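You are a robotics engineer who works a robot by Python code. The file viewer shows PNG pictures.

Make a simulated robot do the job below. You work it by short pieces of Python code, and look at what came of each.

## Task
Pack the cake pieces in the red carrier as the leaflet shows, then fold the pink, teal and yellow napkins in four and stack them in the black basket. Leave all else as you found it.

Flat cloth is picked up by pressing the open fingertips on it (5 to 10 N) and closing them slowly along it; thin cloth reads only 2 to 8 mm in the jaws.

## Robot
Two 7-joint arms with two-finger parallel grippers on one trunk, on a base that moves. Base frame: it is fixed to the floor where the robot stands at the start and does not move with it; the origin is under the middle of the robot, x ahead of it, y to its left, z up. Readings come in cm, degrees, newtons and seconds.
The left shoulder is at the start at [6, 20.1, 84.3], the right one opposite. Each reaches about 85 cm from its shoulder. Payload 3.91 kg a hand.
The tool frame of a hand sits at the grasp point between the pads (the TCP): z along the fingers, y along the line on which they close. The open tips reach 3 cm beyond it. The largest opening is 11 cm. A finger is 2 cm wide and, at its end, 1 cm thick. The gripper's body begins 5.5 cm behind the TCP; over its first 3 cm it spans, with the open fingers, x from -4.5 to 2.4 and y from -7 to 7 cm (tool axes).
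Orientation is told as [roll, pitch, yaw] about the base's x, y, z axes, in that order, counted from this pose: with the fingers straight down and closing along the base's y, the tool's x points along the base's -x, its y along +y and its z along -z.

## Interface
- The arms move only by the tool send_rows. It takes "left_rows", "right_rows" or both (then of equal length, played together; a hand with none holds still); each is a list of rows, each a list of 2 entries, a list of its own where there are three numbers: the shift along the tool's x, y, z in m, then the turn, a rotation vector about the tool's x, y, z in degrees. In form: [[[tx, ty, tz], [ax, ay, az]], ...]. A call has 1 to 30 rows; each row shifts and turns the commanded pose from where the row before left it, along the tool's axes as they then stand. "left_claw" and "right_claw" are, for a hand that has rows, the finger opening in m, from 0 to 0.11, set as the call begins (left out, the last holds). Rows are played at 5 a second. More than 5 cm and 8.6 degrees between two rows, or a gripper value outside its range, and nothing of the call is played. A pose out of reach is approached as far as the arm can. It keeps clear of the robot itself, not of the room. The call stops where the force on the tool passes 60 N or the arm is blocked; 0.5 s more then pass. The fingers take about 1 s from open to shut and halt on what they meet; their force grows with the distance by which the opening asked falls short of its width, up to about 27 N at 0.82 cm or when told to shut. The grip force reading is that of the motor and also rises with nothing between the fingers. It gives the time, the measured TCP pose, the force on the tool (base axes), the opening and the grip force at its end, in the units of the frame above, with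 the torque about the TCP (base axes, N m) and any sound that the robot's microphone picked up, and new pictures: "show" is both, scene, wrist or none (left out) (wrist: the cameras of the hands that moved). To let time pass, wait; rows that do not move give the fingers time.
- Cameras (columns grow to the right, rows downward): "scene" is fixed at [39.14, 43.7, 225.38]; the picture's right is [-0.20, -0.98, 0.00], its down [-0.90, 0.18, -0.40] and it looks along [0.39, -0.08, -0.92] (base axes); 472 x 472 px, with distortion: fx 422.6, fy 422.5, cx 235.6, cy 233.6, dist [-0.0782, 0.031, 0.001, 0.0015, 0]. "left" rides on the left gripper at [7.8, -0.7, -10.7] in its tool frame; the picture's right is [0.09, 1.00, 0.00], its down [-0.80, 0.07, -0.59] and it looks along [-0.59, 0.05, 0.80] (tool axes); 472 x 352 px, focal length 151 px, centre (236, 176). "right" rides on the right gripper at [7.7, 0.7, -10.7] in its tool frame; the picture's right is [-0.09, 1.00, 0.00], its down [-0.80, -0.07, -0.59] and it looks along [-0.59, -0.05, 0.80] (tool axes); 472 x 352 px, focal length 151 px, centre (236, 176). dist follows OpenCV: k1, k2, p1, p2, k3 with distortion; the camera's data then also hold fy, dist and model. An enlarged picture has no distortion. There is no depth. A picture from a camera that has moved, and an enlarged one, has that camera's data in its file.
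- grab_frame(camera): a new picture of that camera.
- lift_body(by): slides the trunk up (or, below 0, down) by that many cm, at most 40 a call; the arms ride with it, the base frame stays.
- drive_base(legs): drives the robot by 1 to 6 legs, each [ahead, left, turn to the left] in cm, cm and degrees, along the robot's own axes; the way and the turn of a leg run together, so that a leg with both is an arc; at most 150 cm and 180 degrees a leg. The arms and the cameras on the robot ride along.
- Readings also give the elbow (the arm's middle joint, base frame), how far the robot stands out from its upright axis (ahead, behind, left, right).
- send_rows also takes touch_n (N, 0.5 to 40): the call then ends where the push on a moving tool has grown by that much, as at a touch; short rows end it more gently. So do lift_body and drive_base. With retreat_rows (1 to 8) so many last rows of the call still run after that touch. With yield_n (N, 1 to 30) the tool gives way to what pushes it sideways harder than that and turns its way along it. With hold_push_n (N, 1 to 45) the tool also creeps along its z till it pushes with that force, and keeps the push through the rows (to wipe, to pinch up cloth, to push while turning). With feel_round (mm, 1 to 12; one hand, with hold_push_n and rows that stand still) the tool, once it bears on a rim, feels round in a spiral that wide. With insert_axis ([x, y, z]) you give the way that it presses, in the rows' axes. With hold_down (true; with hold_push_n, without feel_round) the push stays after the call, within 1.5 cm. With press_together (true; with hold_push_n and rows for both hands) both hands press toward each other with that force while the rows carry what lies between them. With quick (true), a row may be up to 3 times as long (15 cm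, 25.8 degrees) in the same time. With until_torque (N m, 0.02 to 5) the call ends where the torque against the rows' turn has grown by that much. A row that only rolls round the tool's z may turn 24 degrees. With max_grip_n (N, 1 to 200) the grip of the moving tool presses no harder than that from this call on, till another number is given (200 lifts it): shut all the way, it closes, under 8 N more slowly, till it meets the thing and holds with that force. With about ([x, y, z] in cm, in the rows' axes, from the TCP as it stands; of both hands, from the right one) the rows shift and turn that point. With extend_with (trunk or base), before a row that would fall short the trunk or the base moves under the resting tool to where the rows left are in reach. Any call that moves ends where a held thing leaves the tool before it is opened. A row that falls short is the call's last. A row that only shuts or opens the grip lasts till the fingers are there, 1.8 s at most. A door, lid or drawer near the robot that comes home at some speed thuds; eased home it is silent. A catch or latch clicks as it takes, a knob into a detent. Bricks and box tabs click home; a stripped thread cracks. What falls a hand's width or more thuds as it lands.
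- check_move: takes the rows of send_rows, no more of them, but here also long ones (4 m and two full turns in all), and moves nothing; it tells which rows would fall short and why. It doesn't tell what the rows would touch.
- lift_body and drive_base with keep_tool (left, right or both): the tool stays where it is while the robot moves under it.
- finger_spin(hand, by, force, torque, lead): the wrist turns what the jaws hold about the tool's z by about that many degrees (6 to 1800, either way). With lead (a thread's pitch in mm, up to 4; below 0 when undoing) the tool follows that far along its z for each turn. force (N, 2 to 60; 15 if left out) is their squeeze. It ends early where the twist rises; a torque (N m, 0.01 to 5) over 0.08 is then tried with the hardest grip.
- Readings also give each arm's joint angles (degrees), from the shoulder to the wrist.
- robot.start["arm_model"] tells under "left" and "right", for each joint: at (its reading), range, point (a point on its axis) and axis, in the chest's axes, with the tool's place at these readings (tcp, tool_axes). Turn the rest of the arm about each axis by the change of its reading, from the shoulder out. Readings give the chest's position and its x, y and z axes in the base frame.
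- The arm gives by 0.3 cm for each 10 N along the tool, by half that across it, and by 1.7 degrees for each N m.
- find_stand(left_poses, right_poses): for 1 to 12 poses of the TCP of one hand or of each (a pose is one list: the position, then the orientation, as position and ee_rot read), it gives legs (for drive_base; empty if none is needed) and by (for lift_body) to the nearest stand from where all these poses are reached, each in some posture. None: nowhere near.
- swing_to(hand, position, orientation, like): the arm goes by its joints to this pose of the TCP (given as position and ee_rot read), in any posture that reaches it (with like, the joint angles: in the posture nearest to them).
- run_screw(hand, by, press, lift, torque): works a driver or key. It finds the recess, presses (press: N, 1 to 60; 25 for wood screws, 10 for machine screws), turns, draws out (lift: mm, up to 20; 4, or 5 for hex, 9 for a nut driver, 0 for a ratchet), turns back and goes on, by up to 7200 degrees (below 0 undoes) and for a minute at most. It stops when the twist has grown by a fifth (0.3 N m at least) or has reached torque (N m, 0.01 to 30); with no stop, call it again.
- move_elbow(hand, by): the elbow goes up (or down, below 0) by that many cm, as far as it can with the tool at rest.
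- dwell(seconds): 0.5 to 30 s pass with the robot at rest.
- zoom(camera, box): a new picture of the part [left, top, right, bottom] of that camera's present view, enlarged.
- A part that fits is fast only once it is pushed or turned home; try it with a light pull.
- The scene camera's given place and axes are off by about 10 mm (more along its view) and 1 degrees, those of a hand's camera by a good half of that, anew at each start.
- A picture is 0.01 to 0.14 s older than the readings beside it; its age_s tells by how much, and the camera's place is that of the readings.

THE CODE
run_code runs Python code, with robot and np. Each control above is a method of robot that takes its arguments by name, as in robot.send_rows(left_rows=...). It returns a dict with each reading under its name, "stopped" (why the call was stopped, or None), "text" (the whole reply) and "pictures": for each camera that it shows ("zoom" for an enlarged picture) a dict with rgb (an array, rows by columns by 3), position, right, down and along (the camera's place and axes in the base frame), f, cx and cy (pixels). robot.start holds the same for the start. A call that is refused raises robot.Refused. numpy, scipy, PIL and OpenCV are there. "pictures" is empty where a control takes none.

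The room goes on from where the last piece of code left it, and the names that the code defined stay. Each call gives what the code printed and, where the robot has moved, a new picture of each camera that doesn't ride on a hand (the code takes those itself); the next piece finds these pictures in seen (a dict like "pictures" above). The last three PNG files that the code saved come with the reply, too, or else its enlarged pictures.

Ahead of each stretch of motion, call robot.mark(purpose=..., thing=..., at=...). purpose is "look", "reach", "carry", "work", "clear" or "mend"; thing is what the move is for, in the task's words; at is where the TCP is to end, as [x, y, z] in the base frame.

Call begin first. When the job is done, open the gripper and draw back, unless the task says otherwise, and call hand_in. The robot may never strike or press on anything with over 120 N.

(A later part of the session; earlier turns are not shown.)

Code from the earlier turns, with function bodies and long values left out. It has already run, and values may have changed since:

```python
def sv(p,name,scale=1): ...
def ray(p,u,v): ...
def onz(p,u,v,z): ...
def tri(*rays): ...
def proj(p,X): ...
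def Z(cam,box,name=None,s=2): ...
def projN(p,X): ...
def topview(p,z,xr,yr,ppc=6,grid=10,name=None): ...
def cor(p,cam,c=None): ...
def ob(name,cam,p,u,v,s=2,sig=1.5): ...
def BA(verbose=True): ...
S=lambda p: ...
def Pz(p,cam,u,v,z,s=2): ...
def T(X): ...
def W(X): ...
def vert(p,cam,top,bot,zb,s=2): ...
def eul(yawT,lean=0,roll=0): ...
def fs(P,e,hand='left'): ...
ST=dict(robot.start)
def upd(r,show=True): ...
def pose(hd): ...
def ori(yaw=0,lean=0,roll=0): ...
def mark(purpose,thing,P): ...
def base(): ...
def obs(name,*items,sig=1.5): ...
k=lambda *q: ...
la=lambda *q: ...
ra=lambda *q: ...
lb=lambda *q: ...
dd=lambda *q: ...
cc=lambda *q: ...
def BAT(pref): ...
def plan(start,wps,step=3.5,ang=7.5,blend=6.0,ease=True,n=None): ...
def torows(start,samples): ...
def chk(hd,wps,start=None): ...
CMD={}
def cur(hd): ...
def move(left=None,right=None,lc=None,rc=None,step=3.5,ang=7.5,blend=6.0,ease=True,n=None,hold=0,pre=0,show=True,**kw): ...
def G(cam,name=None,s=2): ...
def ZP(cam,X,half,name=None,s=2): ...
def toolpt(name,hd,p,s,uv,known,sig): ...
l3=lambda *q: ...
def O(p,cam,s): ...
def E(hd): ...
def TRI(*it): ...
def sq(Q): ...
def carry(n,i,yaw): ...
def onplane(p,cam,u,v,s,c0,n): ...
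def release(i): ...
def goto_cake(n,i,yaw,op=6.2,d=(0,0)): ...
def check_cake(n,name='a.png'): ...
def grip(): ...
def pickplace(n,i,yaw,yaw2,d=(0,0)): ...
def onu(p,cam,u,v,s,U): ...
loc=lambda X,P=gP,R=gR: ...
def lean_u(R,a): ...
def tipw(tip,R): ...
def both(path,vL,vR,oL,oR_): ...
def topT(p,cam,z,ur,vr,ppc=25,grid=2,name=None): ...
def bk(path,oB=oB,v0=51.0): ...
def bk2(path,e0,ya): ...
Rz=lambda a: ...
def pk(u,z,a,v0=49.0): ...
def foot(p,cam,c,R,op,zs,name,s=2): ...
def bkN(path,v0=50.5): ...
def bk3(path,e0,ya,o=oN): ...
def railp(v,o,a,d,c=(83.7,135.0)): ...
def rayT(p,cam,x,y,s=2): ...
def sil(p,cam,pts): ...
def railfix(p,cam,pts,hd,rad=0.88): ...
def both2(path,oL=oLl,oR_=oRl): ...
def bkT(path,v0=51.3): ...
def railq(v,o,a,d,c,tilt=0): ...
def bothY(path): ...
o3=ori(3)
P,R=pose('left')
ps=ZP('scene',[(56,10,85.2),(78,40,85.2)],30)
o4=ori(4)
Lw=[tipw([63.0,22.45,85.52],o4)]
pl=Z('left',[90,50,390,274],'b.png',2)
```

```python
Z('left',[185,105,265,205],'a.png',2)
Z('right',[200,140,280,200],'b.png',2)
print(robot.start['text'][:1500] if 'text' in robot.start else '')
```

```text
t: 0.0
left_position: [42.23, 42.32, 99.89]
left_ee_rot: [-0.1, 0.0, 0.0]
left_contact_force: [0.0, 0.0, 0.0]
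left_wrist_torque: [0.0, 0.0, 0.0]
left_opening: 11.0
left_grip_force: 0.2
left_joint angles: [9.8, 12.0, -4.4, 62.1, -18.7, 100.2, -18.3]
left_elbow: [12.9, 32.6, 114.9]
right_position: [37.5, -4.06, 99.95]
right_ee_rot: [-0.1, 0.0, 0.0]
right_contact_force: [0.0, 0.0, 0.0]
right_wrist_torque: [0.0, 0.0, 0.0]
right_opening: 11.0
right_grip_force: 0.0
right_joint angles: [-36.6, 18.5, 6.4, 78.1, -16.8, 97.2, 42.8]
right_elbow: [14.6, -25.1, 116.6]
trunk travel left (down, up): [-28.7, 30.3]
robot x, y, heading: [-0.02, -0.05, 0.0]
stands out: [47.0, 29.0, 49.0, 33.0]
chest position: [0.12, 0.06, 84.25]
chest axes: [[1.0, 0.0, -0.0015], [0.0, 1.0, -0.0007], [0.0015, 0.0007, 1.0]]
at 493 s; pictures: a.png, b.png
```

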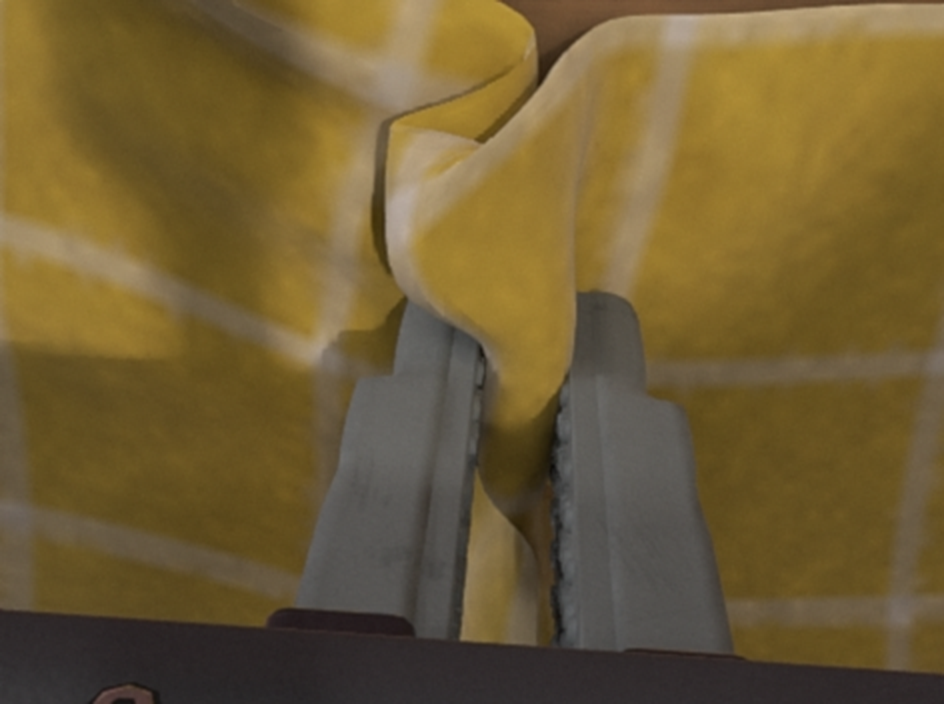

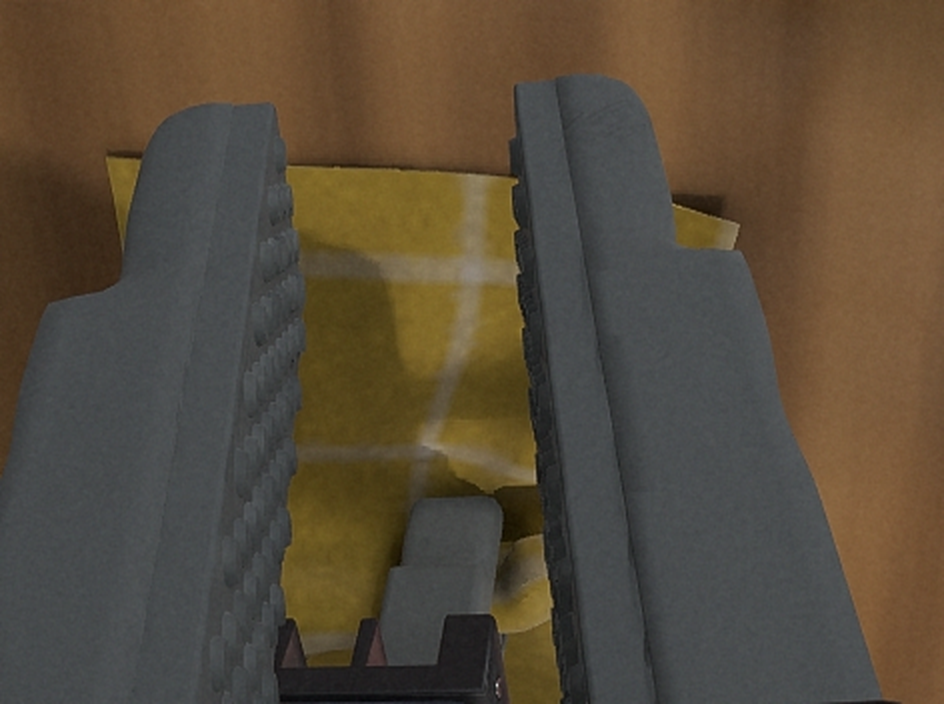

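```python
CMD.clear()
P,R=pose('left')
mark('reach','yellow napkin',P+[0,0,0.4])
r=move(left=[(P+[0,0,0.45],R)],n=2,hold=2,lc=0,max_grip_n=200)
Z('left',[165,85,285,205],'a.png',2)
```

```text
t=493.9 stopped=None
 left T[62.9  22.43 88.56] e[0.3 0.5 4.1] F[0.2 0.5 0.3] open 0.92 grip 26.7
 right T[ 59.7    2.76 106.72] e[-7.8  0.  90. ] F[ 0.2 -1.1  0.7] open 1.80 grip 0.0
 left_mean force: [0.55, 0.12, 0.23]
 right_mean force: [-0.22, -1.01, 0.71]
 left joints allow a turn about the tool's z of: [240.0, -170.0]
 stops so far: 2
  rows 4 {'left': ([-27.9, 69.9, -0.7, 74.8, -23.3, 47.7, 49.7], [np.float64(47.0), np.float64(39.0), np.float64(130.0)])}
at 494 s; pictures: scene, a.png
```

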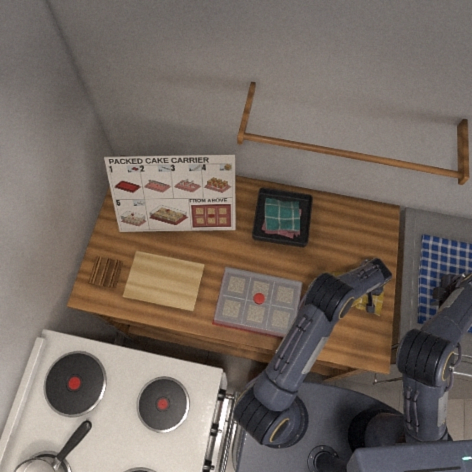

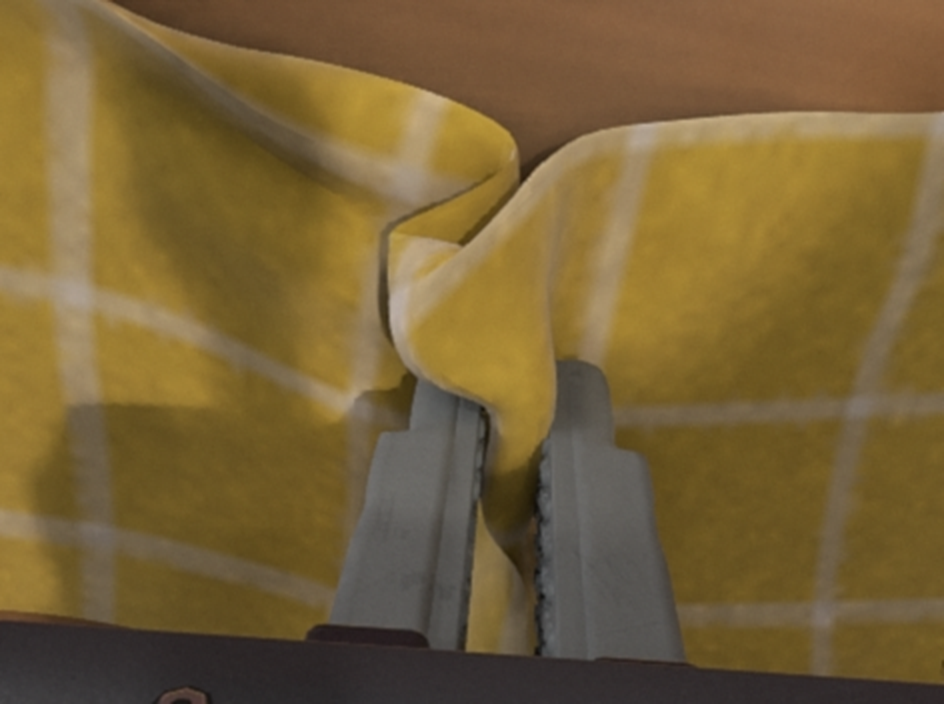

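```python
P,R=pose('left')
Lw=[(P+[0.2,0,0.5],R),(P+[2.1,0.25,0.45],R)]
mark('mend','yellow napkin',Lw[-1][0])
r=move(left=Lw,n=4,pre=2,lc=3.6,blend=0.5)
Z('left',[165,85,285,205],'a.png',2)
pl=Z('left',[90,50,390,274],'b.png',2)
topT(pl,'left',85.3,(54,78),(8,40),28,2,'c.png')
```

```text
t=496.1 stopped=None
 left T[64.97 22.68 88.93] e[0.3 0.6 4.1] F[ 0.4  0.7 -0.1] open 3.62 grip 0.0
 right T[ 59.7    2.76 106.71] e[-7.8  0.  90. ] F[ 0.2 -1.   0.7] open 1.80 grip 0.1
 left joints allow a turn about the tool's z of: [240.0, -160.0]
 stops so far: 2
  rows 6 {'left': ([-26.5, 71.3, -0.3, 69.8, -22.9, 51.0, 47.2], [np.float64(47.0), np.float64(39.0), np.float64(129.0)])}
at 496 s; pictures: scene, a.png, b.png, c.png
```

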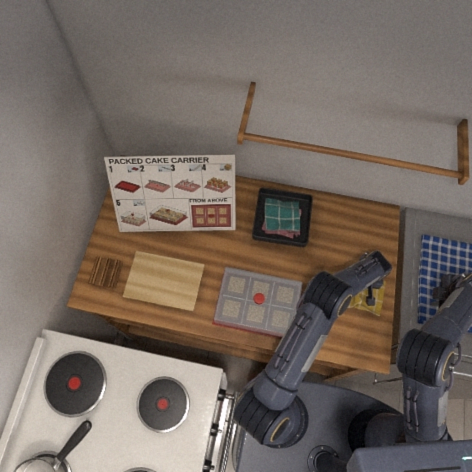

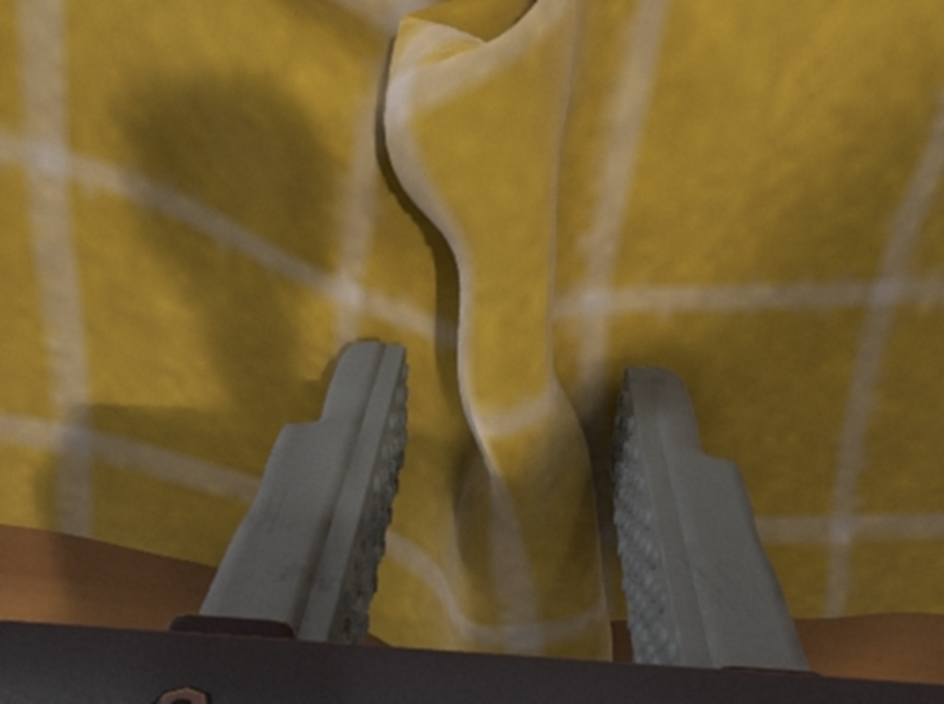

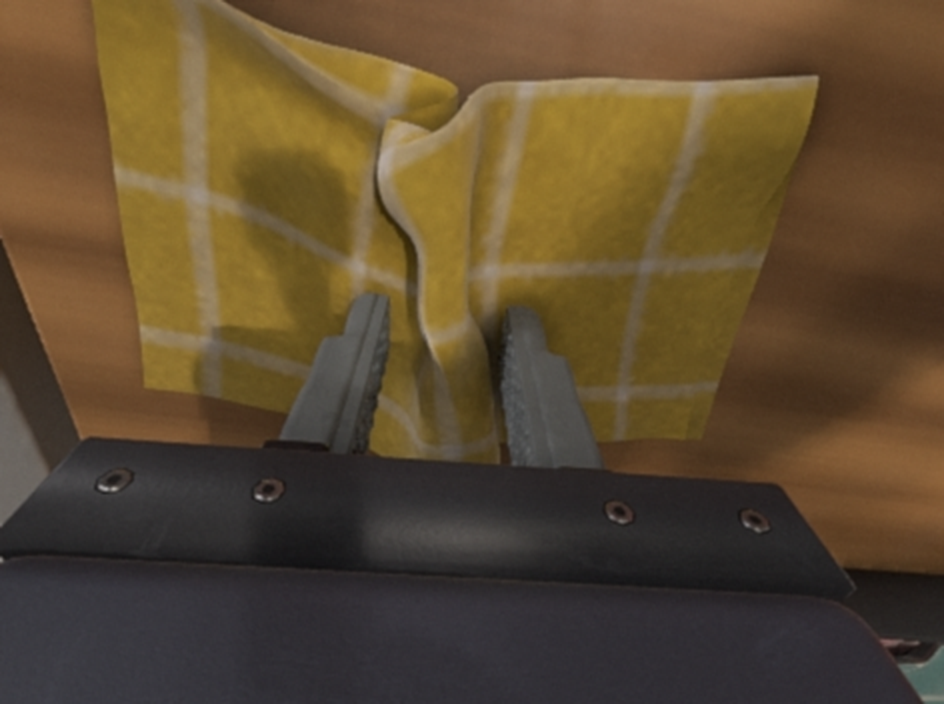

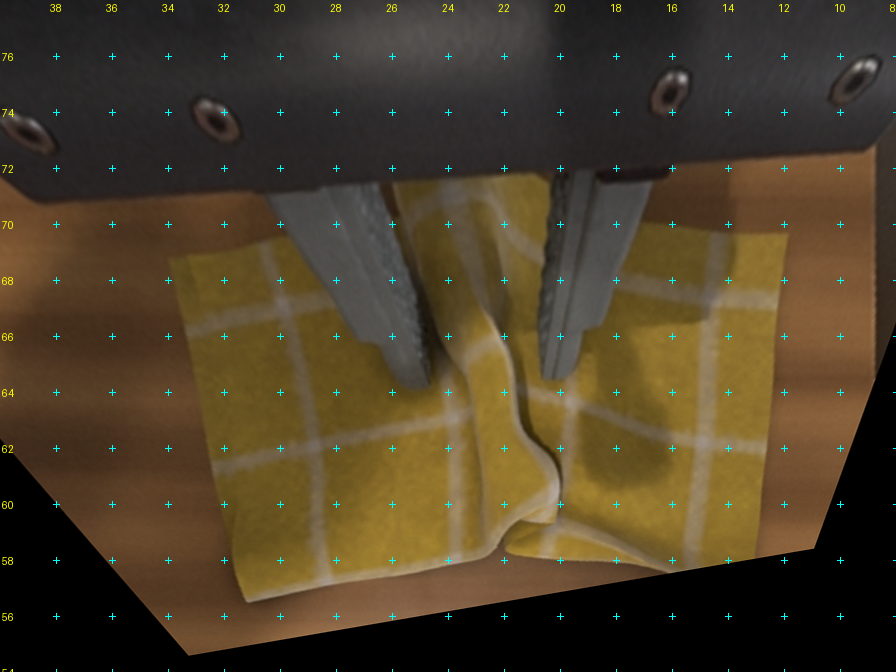

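```python
oC=ori(5,0,18)
Lw=[tipw([65.3,22.9,86.2],oC)]
chk('left',Lw)
mark('mend','yellow napkin',Lw[-1][0])
r=move(left=Lw,n=4,show=False)
P,R=pose('left');print(P+3*R.apply([0,0,1]),ST['left_contact_force'])
Z('left',[165,85,285,205],'a.png',2)
r=move(left=[tipw([65.3,22.95,85.8],oC)],n=2,pre=1,hold=1,lc=0,max_grip_n=20)
P,R=pose('left');print(P+3*R.apply([0,0,1]))
Z('left',[165,85,285,205],'b.png',2)
pl=Z('left',[90,50,390,274],'c.png',2)
```

```text
every row is in reach
[65.27 22.82 86.18] [0.5, 0.7, 0.0]
t=499.8 stopped=None
 left T[65.37 22.01 88.73] e[18.1 -0.2  4.8] F[0.4 0.2 4.3] open 0.27 grip 16.6
 right T[ 59.68   2.75 106.72] e[-7.8  0.  90. ] F[ 0.3 -1.   0.6] open 1.80 grip 0.1
 left joints allow a turn about the tool's z of: [240.0, -140.0]
 stops so far: 2
  rows 4 {'left': ([-34.8, 81.0, -6.8, 54.8, -25.7, 69.4, 52.3], [np.float64(46.0), np.float64(33.0), np.float64(126.0)])}
[65.3  22.94 85.88]
at 500 s; pictures: scene, a.png, b.png, c.png
```

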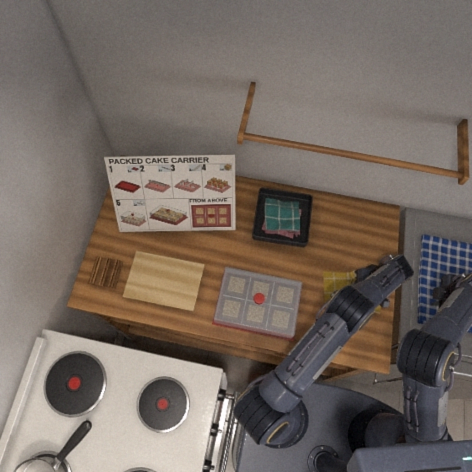

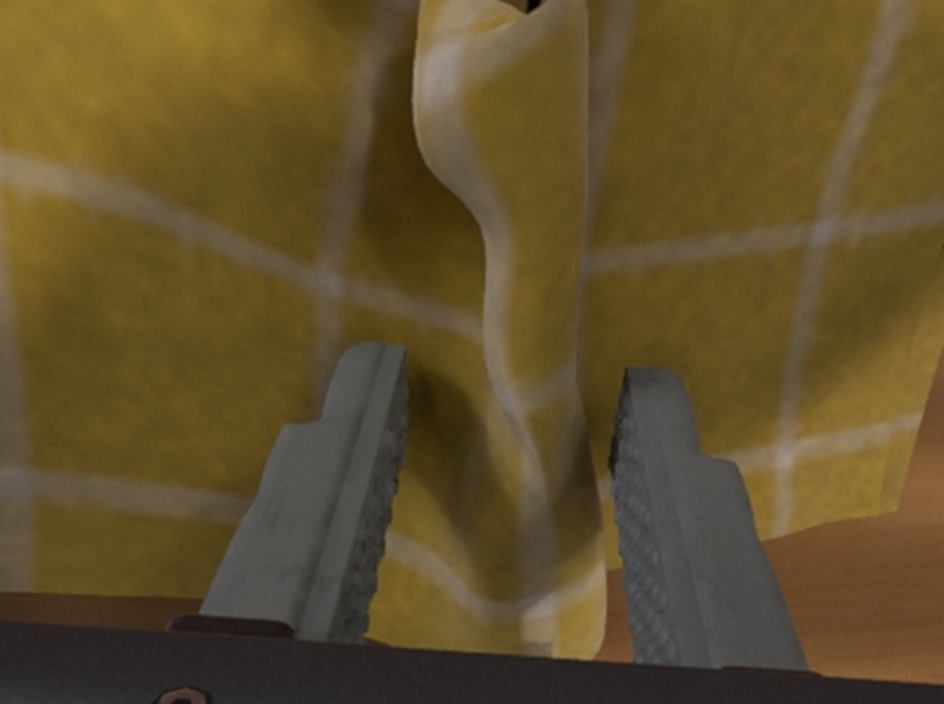

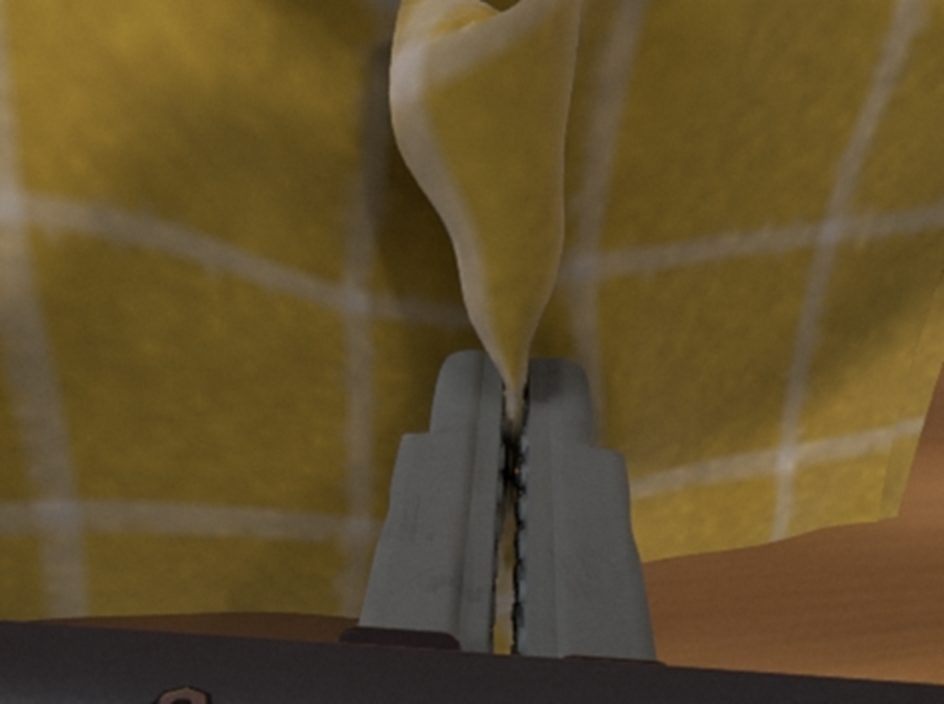

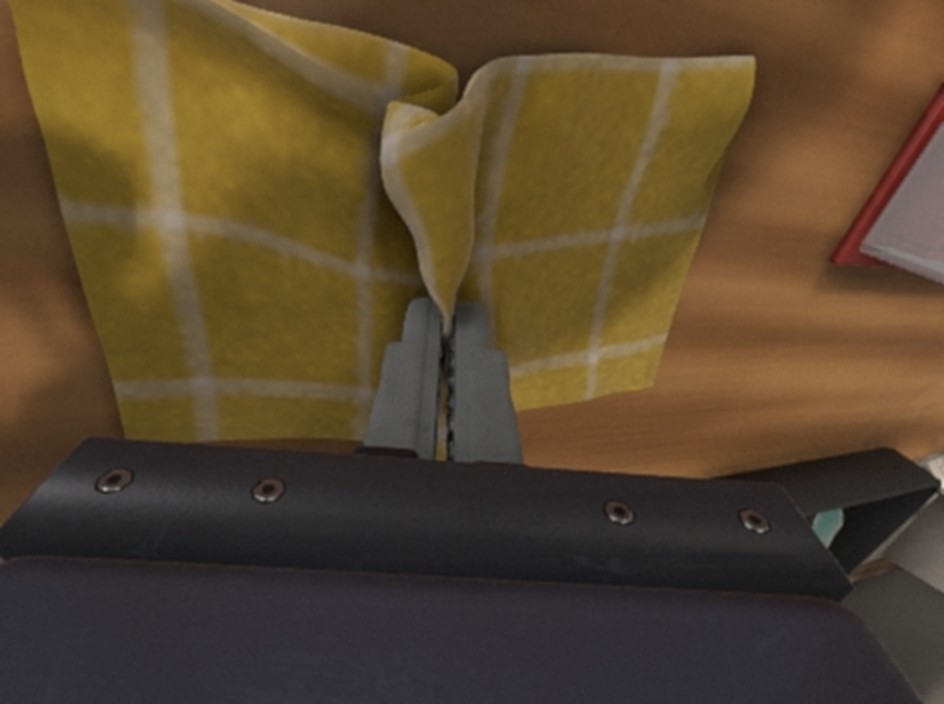

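```python
CMD.clear()
Lw=[tipw([65.3,22.9,90.0],ori(5,0,4))]
mark('work','yellow napkin',Lw[-1][0])
r=move(left=Lw,n=6)
pl=Z('left',[90,50,390,274],'a.png',2)
ps=ZP('scene',[(56,10,85.2),(78,40,85.2)],30,'c.png')
Z('right',[170,120,310,224],'b.png',2)
```

```text
t=501.2 stopped=None
 left T[65.29 22.73 92.87] e[3.6 0.2 5.2] F[0.3 0.3 0.1] open 0.25 grip 16.6
 right T[ 59.69   2.78 106.72] e[-7.8  0.  90. ] F[ 0.3 -0.9  0.6] open 1.80 grip 0.0
 left joints allow a turn about the tool's z of: [240.0, -160.0]
 stops so far: 2
  rows 6 {'left': ([-29.6, 68.5, -1.9, 67.9, -22.1, 57.8, 48.4], [np.float64(46.0), np.float64(38.0), np.float64(131.0)])}
at 501 s; pictures: scene, a.png, c.png, b.png
```

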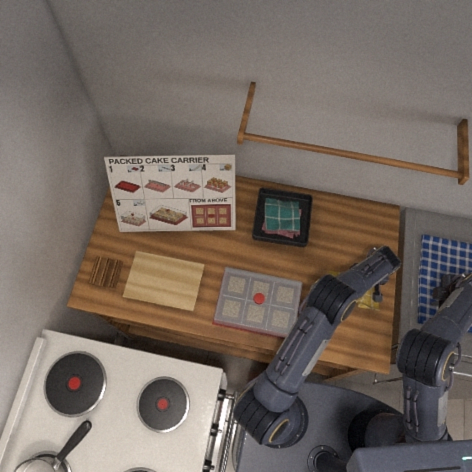

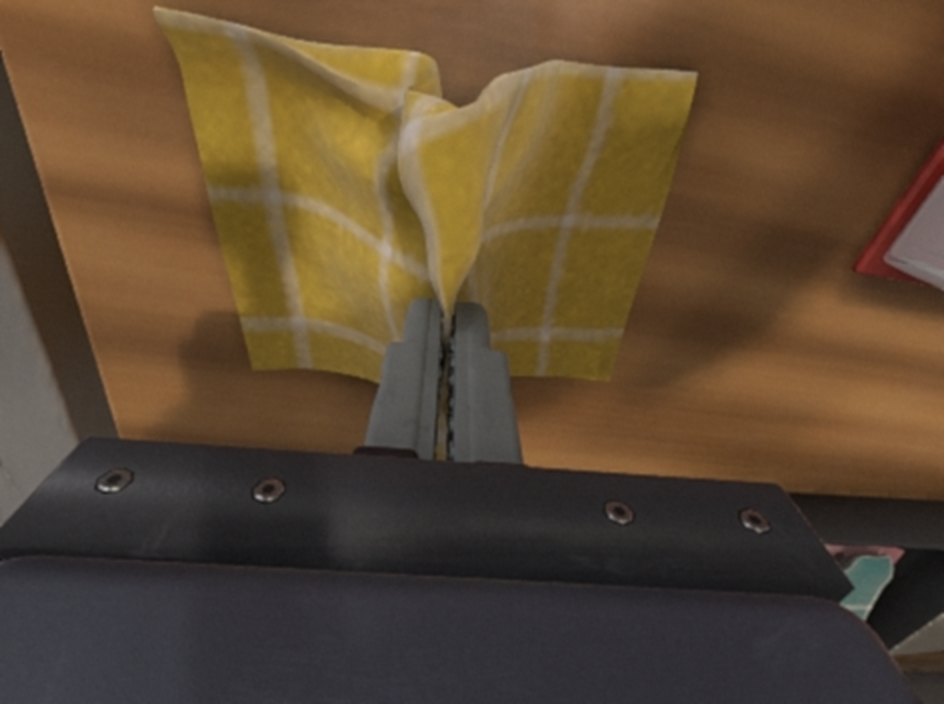

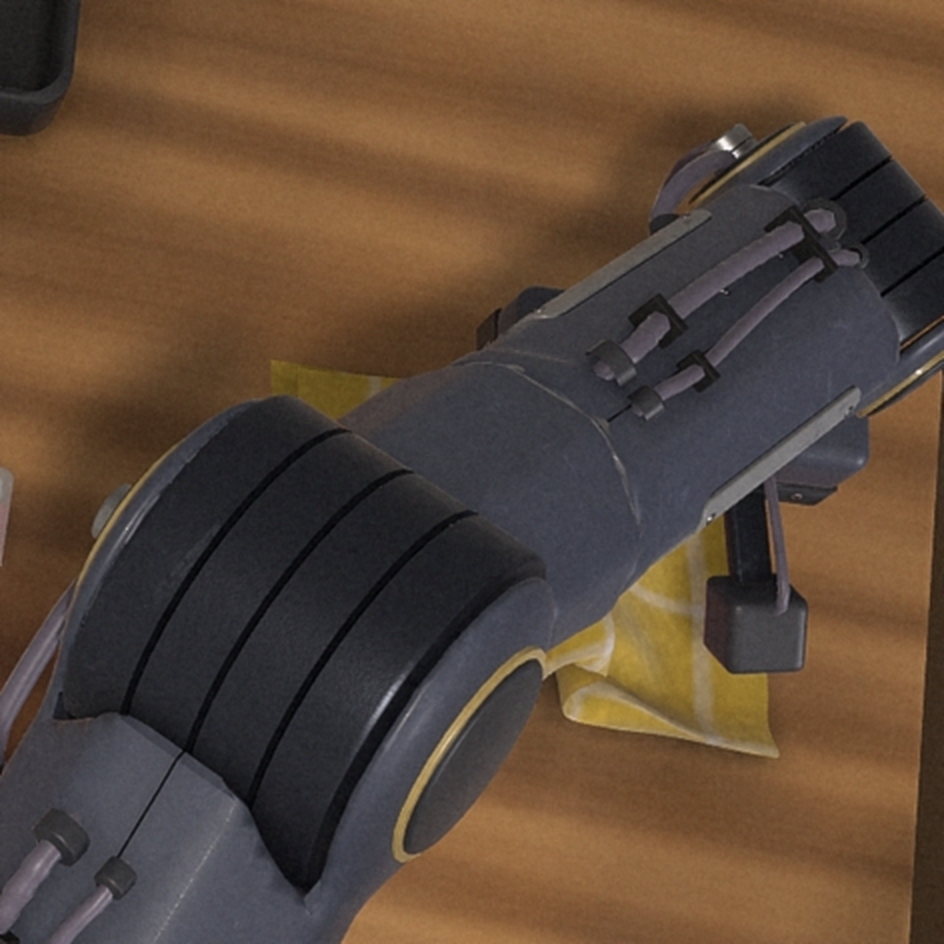

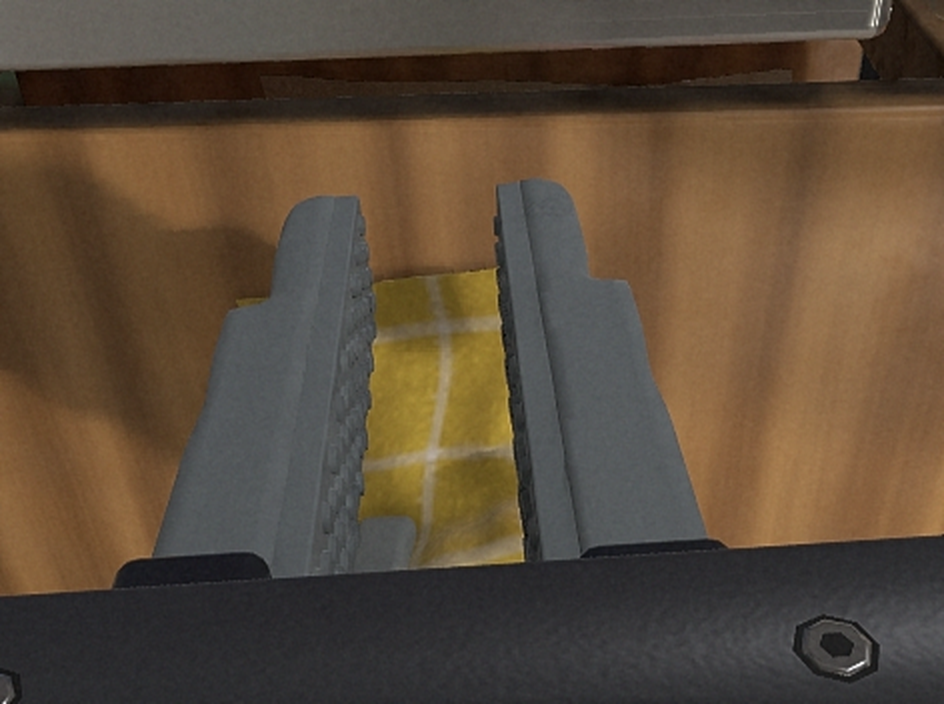

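```python
Lw=[tipw([65.3,22.9,96.0],ori(3)),tipw([67.5,26.0,100.0],lean_u(ori(-12),3)),tipw([74,35.5,101.5],lean_u(ori(-52),12)),tipw([82,46.0,102.2],lean_u(ori(-88),25))]
chk('left',Lw+bkT([(92,102.4,42),(97.2,102.0,49),(96.8,98.0,48)]))
mark('carry','yellow napkin',bkT([(82.7,89,45)])[0][0])
r=move(left=Lw,step=3.0,ang=6.5,blend=4)
pl=Z('left',[120,60,360,239],'a.png',2)
ps=ZP('scene',[(74,38,88),(98,63,88)],30,'c.png')
pr=G('right','b.png',2)
```

```text
every row is in reach
t=505.5 stopped=None
 left T[ 80.73  46.22 104.57] e[ 24.8  -1.  -88. ] F[ 0.4  0.4 -0.1] open 0.25 grip 16.7
 right T[ 59.69   2.85 106.74] e[-7.8  0.  90. ] F[ 0.2 -0.9  0.4] open 1.80 grip 0.1
 left joints allow a turn about the tool's z of: [120.0, -280.0]
 stops so far: 2
  rows 19 {'left': ([2.1, 50.2, 14.7, 68.1, -45.9, 46.7, -59.2], [np.float64(45.0), np.float64(57.0), np.float64(134.0)])}
at 506 s; pictures: scene, a.png, c.png, b.png
```

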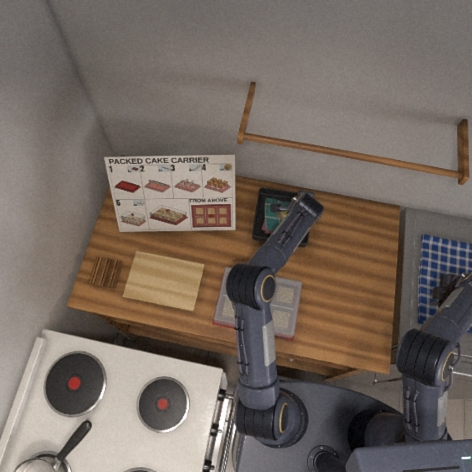

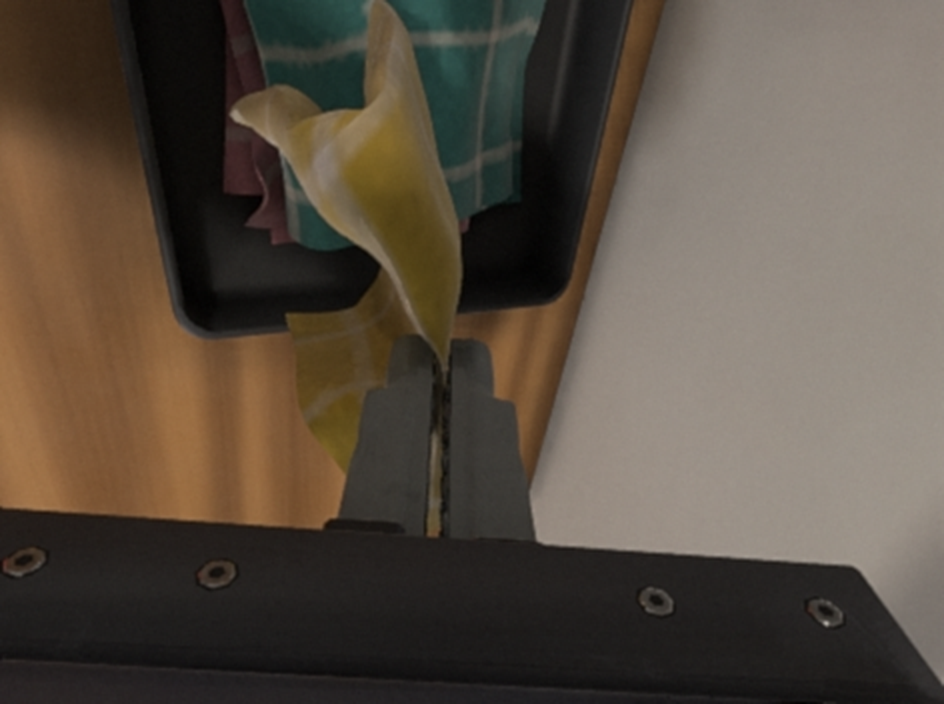

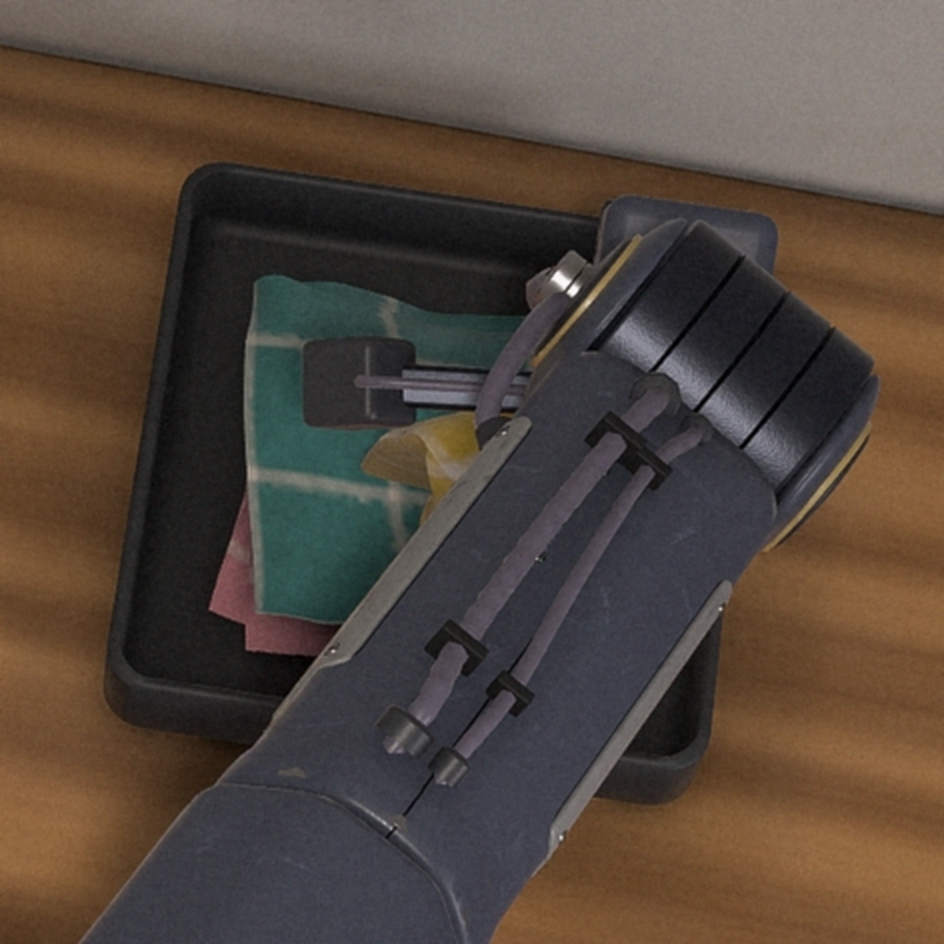

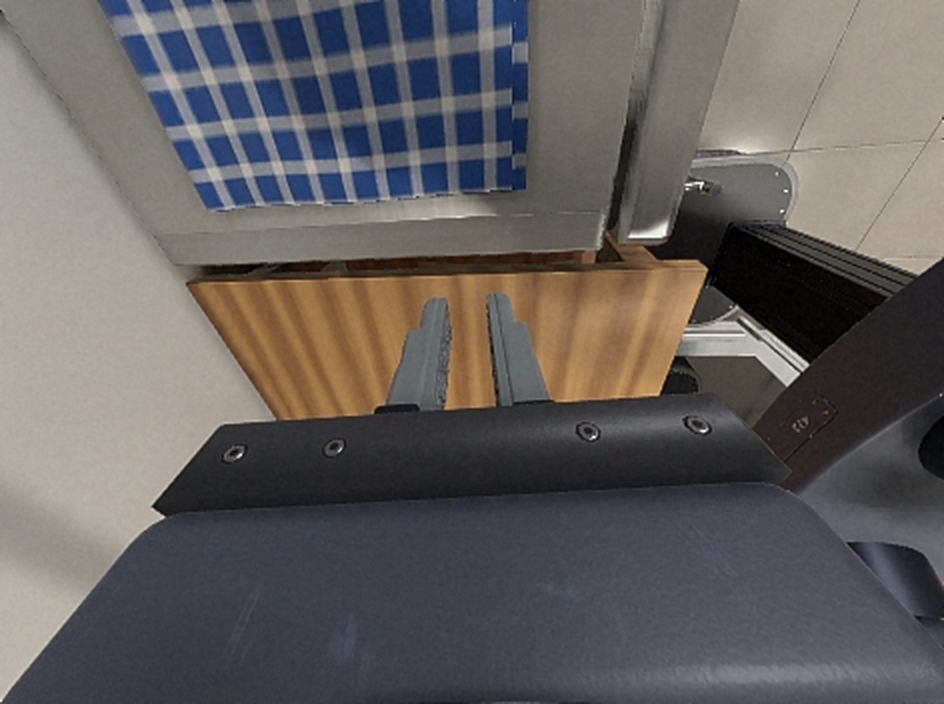

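```python
def ray_sphere(p,cam,px,py,c,rad,s=2):
    a=T(Pz(p,cam,px,py,95,s));b=T(Pz(p,cam,px,py,85,s));d=(b-a)/np.linalg.norm(b-a)
    m=a-c;B=m@d;C=m@m-rad**2;D=B*B-C
    if D<0: return None
    return np.round(a+(-B+np.sqrt(D))*d-c,1)
P,R=pose('left');tip=P+3*R.apply([0,0,1]);print(tip)
for nm,px in dict(A=(232,113),B=(287,315),C=(378,0),B2=(345,312)).items():
    print(nm,[ray_sphere(pl,'left',*px,tip,rad) for rad in(10.5,11.5,12)])
G('left','a.png',2)
```

```text
[ 81.99  46.21 101.85]
A [array([-3.5,  4.3, -8.9]), array([ -3.4,   4.1, -10.2]), array([ -3.3,   4. , -10.8])]
B [array([-1.9, -2.8, -9.9]), array([ -1.7,  -3.3, -10.9]), array([ -1.6,  -3.5, -11.4])]
C [array([ 0.3,  7.6, -7.2]), array([ 0.8,  7.6, -8.6]), array([ 1. ,  7.6, -9.2])]
B2 [array([  0.5,  -2.9, -10.1]), array([  0.8,  -3.3, -11. ]), array([  0.9,  -3.5, -11.4])]
at 506 s; pictures: a.png
```

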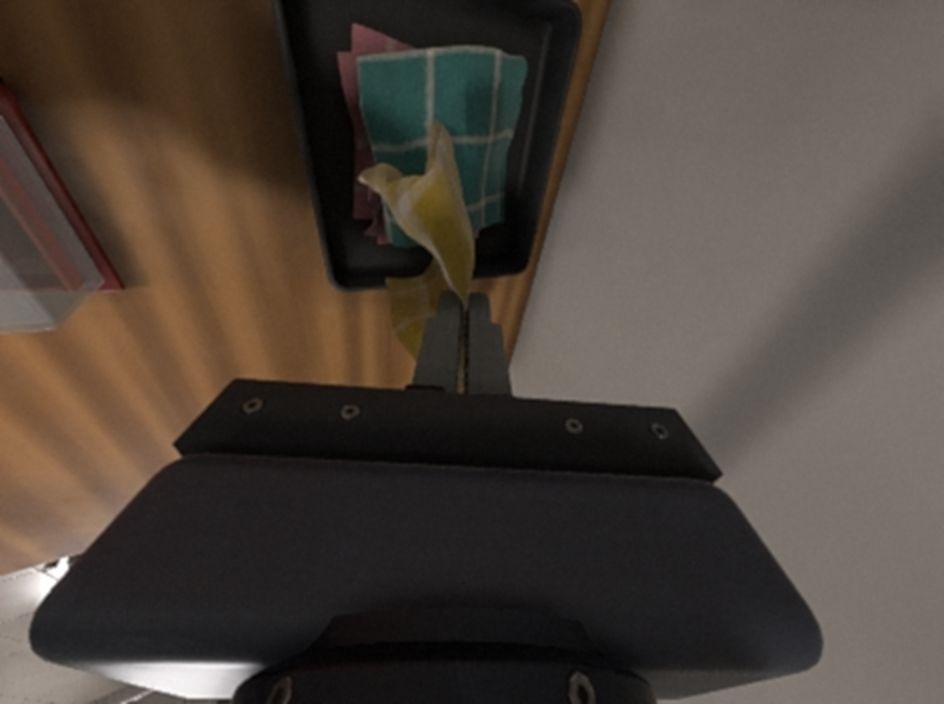

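```python
Lw=bkT([(91.5,102.4,41),(97.9,101.8,50),(97.9,98.2,50)])
chk('left',Lw)
r=move(left=Lw,step=2.8,ang=6,blend=2.0)
pl=Z('left',[120,60,360,239],'a.png',2)
ps=ZP('scene',[(74,38,88),(101,63,95)],30,'c.png')
P,R=pose('left');tip=P+3*R.apply([0,0,1]);print(tip)
```

```text
every row is in reach
t=508.9 stopped=None
 left T[95.62 51.44 99.77] e[ 49.6  -0.3 -90.1] F[0.5 0.2 0.5] open 0.25 grip 16.3
 right T[ 59.71   2.87 106.78] e[-7.8  0.  90. ] F[ 0.2 -1.1  0.5] open 1.80 grip 0.1
 left joints allow a turn about the tool's z of: [110.0, -290.0]
 stops so far: 2
  rows 10 {'left': ([7.0, 71.1, 12.7, 40.5, -51.9, 22.9, -67.4], [np.float64(51.0), np.float64(56.0), np.float64(123.0)])}
[97.91 51.43 97.83]
at 509 s; pictures: scene, a.png, c.png
```

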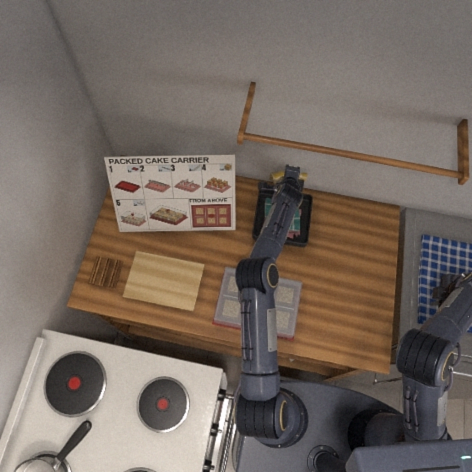

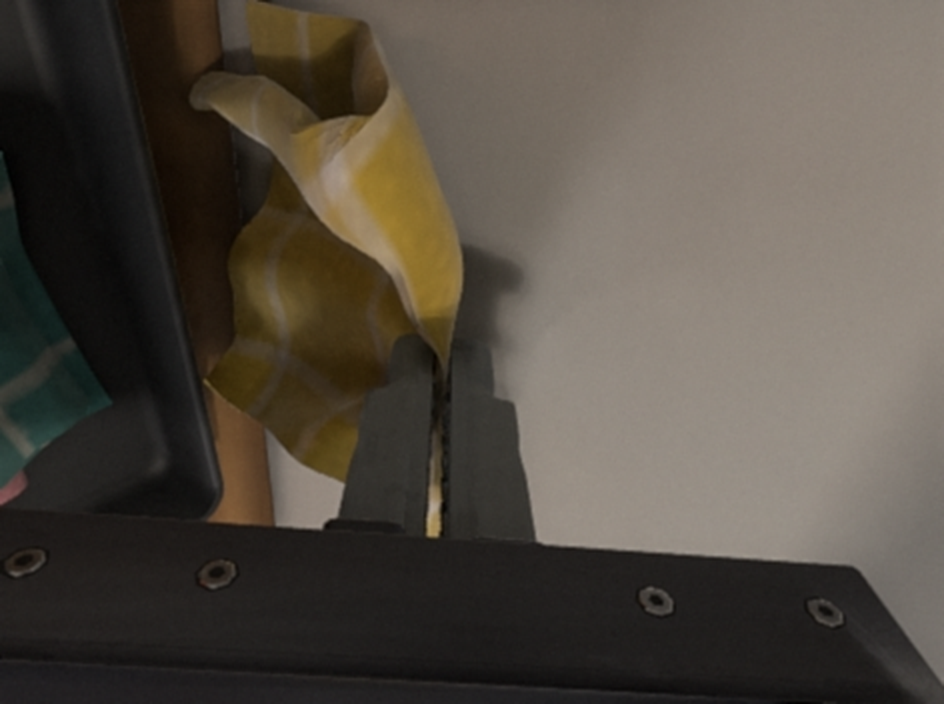

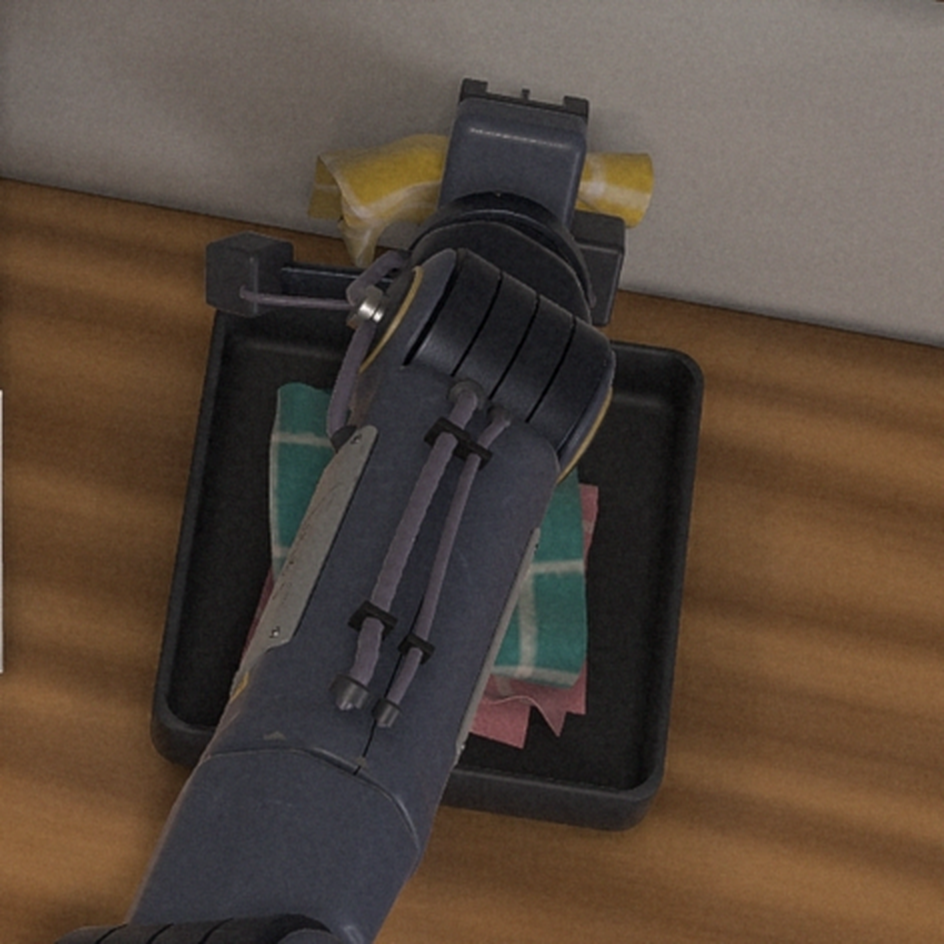

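```python
Lw=bkT([(97.0,96.6,50),(93.5,96.3,49),(89.5,94.6,47)])
r=move(left=Lw,step=1.8,ang=6,blend=2.0)
pl=Z('left',[130,50,370,229],'a.png',2)
ps=ZP('scene',[(74,38,88),(101,63,95)],30,'c.png')
P,R=pose('left');tip=P+3*R.apply([0,0,1]);print(tip)
```

```text
t=510.8 stopped=None
 left T[87.25 51.47 96.28] e[ 46.9  -0.5 -90.1] F[0.4 0.4 0.3] open 0.25 grip 16.5
 right T[ 59.7    2.88 106.78] e[-7.8  0.  90. ] F[ 0.4 -1.   0.5] open 1.80 grip 0.0
 left joints allow a turn about the tool's z of: [140.0, -330.0]
 stops so far: 2
  rows 8 {'left': ([-1.6, 60.2, -10.9, 69.5, -59.8, 4.8, -40.1], [np.float64(48.0), np.float64(54.0), np.float64(130.0)])}
[89.44 51.45 94.23]
at 511 s; pictures: scene, a.png, c.png
```

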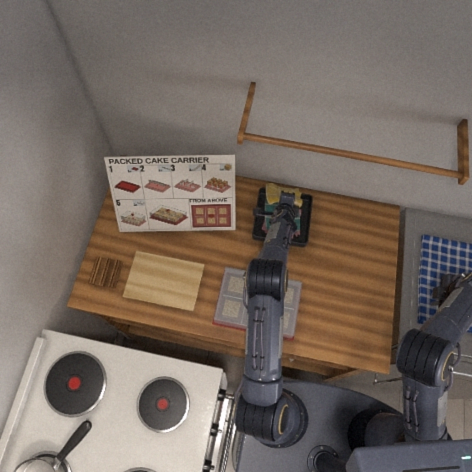

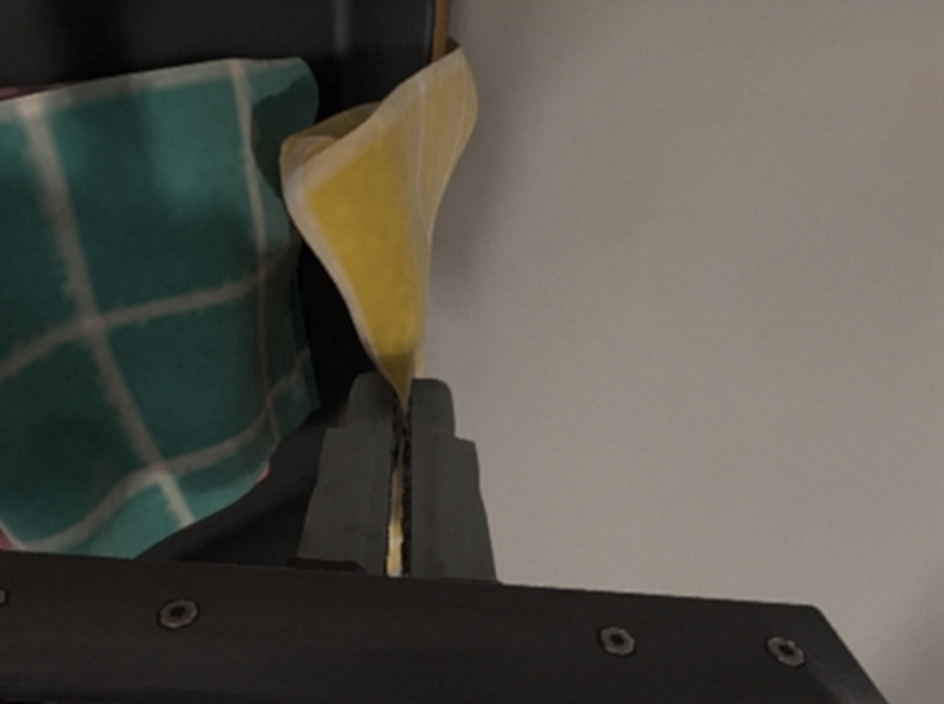

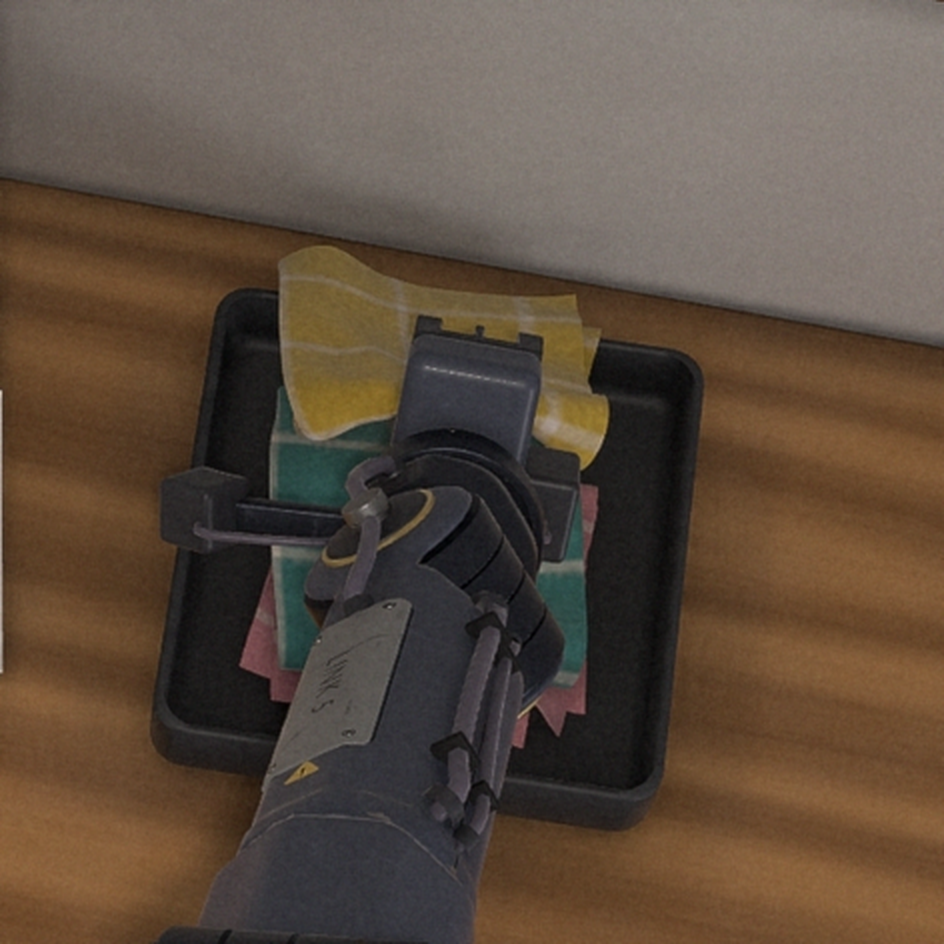

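```python
Lw=bkT([(85.6,91.7,46),(82.3,89.2,45)])
chk('left',Lw)
r=move(left=Lw,step=1.6,ang=6,blend=2.0)
pl=Z('left',[130,50,370,229],'a.png',2)
ps=ZP('scene',[(74,38,88),(98,63,90)],30,'c.png')
topT(ps,'scene',88.5,(72,98),(38,64),30,2,'b.png')
P,R=pose('left');tip=P+3*R.apply([0,0,1]);print(tip)
```

```text
every row is in reach
t=513.8 stopped=None
 left T[80.12 51.39 91.  ] e[ 44.6  -0.1 -90. ] F[0.8 0.6 0.4] open 0.25 grip 15.9
 right T[ 59.7    2.83 106.77] e[-7.8  0.  90. ] F[ 0.4 -0.9  0.8] open 1.80 grip 0.0
 left joints allow a turn about the tool's z of: [200.0, -360.0]
 stops so far: 2
  rows 8 {'left': ([-18.4, 65.9, -39.8, 86.1, -43.8, -16.2, -36.1], [np.float64(48.0), np.float64(44.0), np.float64(131.0)])}
[82.23 51.39 88.86]
at 514 s; pictures: scene, a.png, c.png, b.png
```

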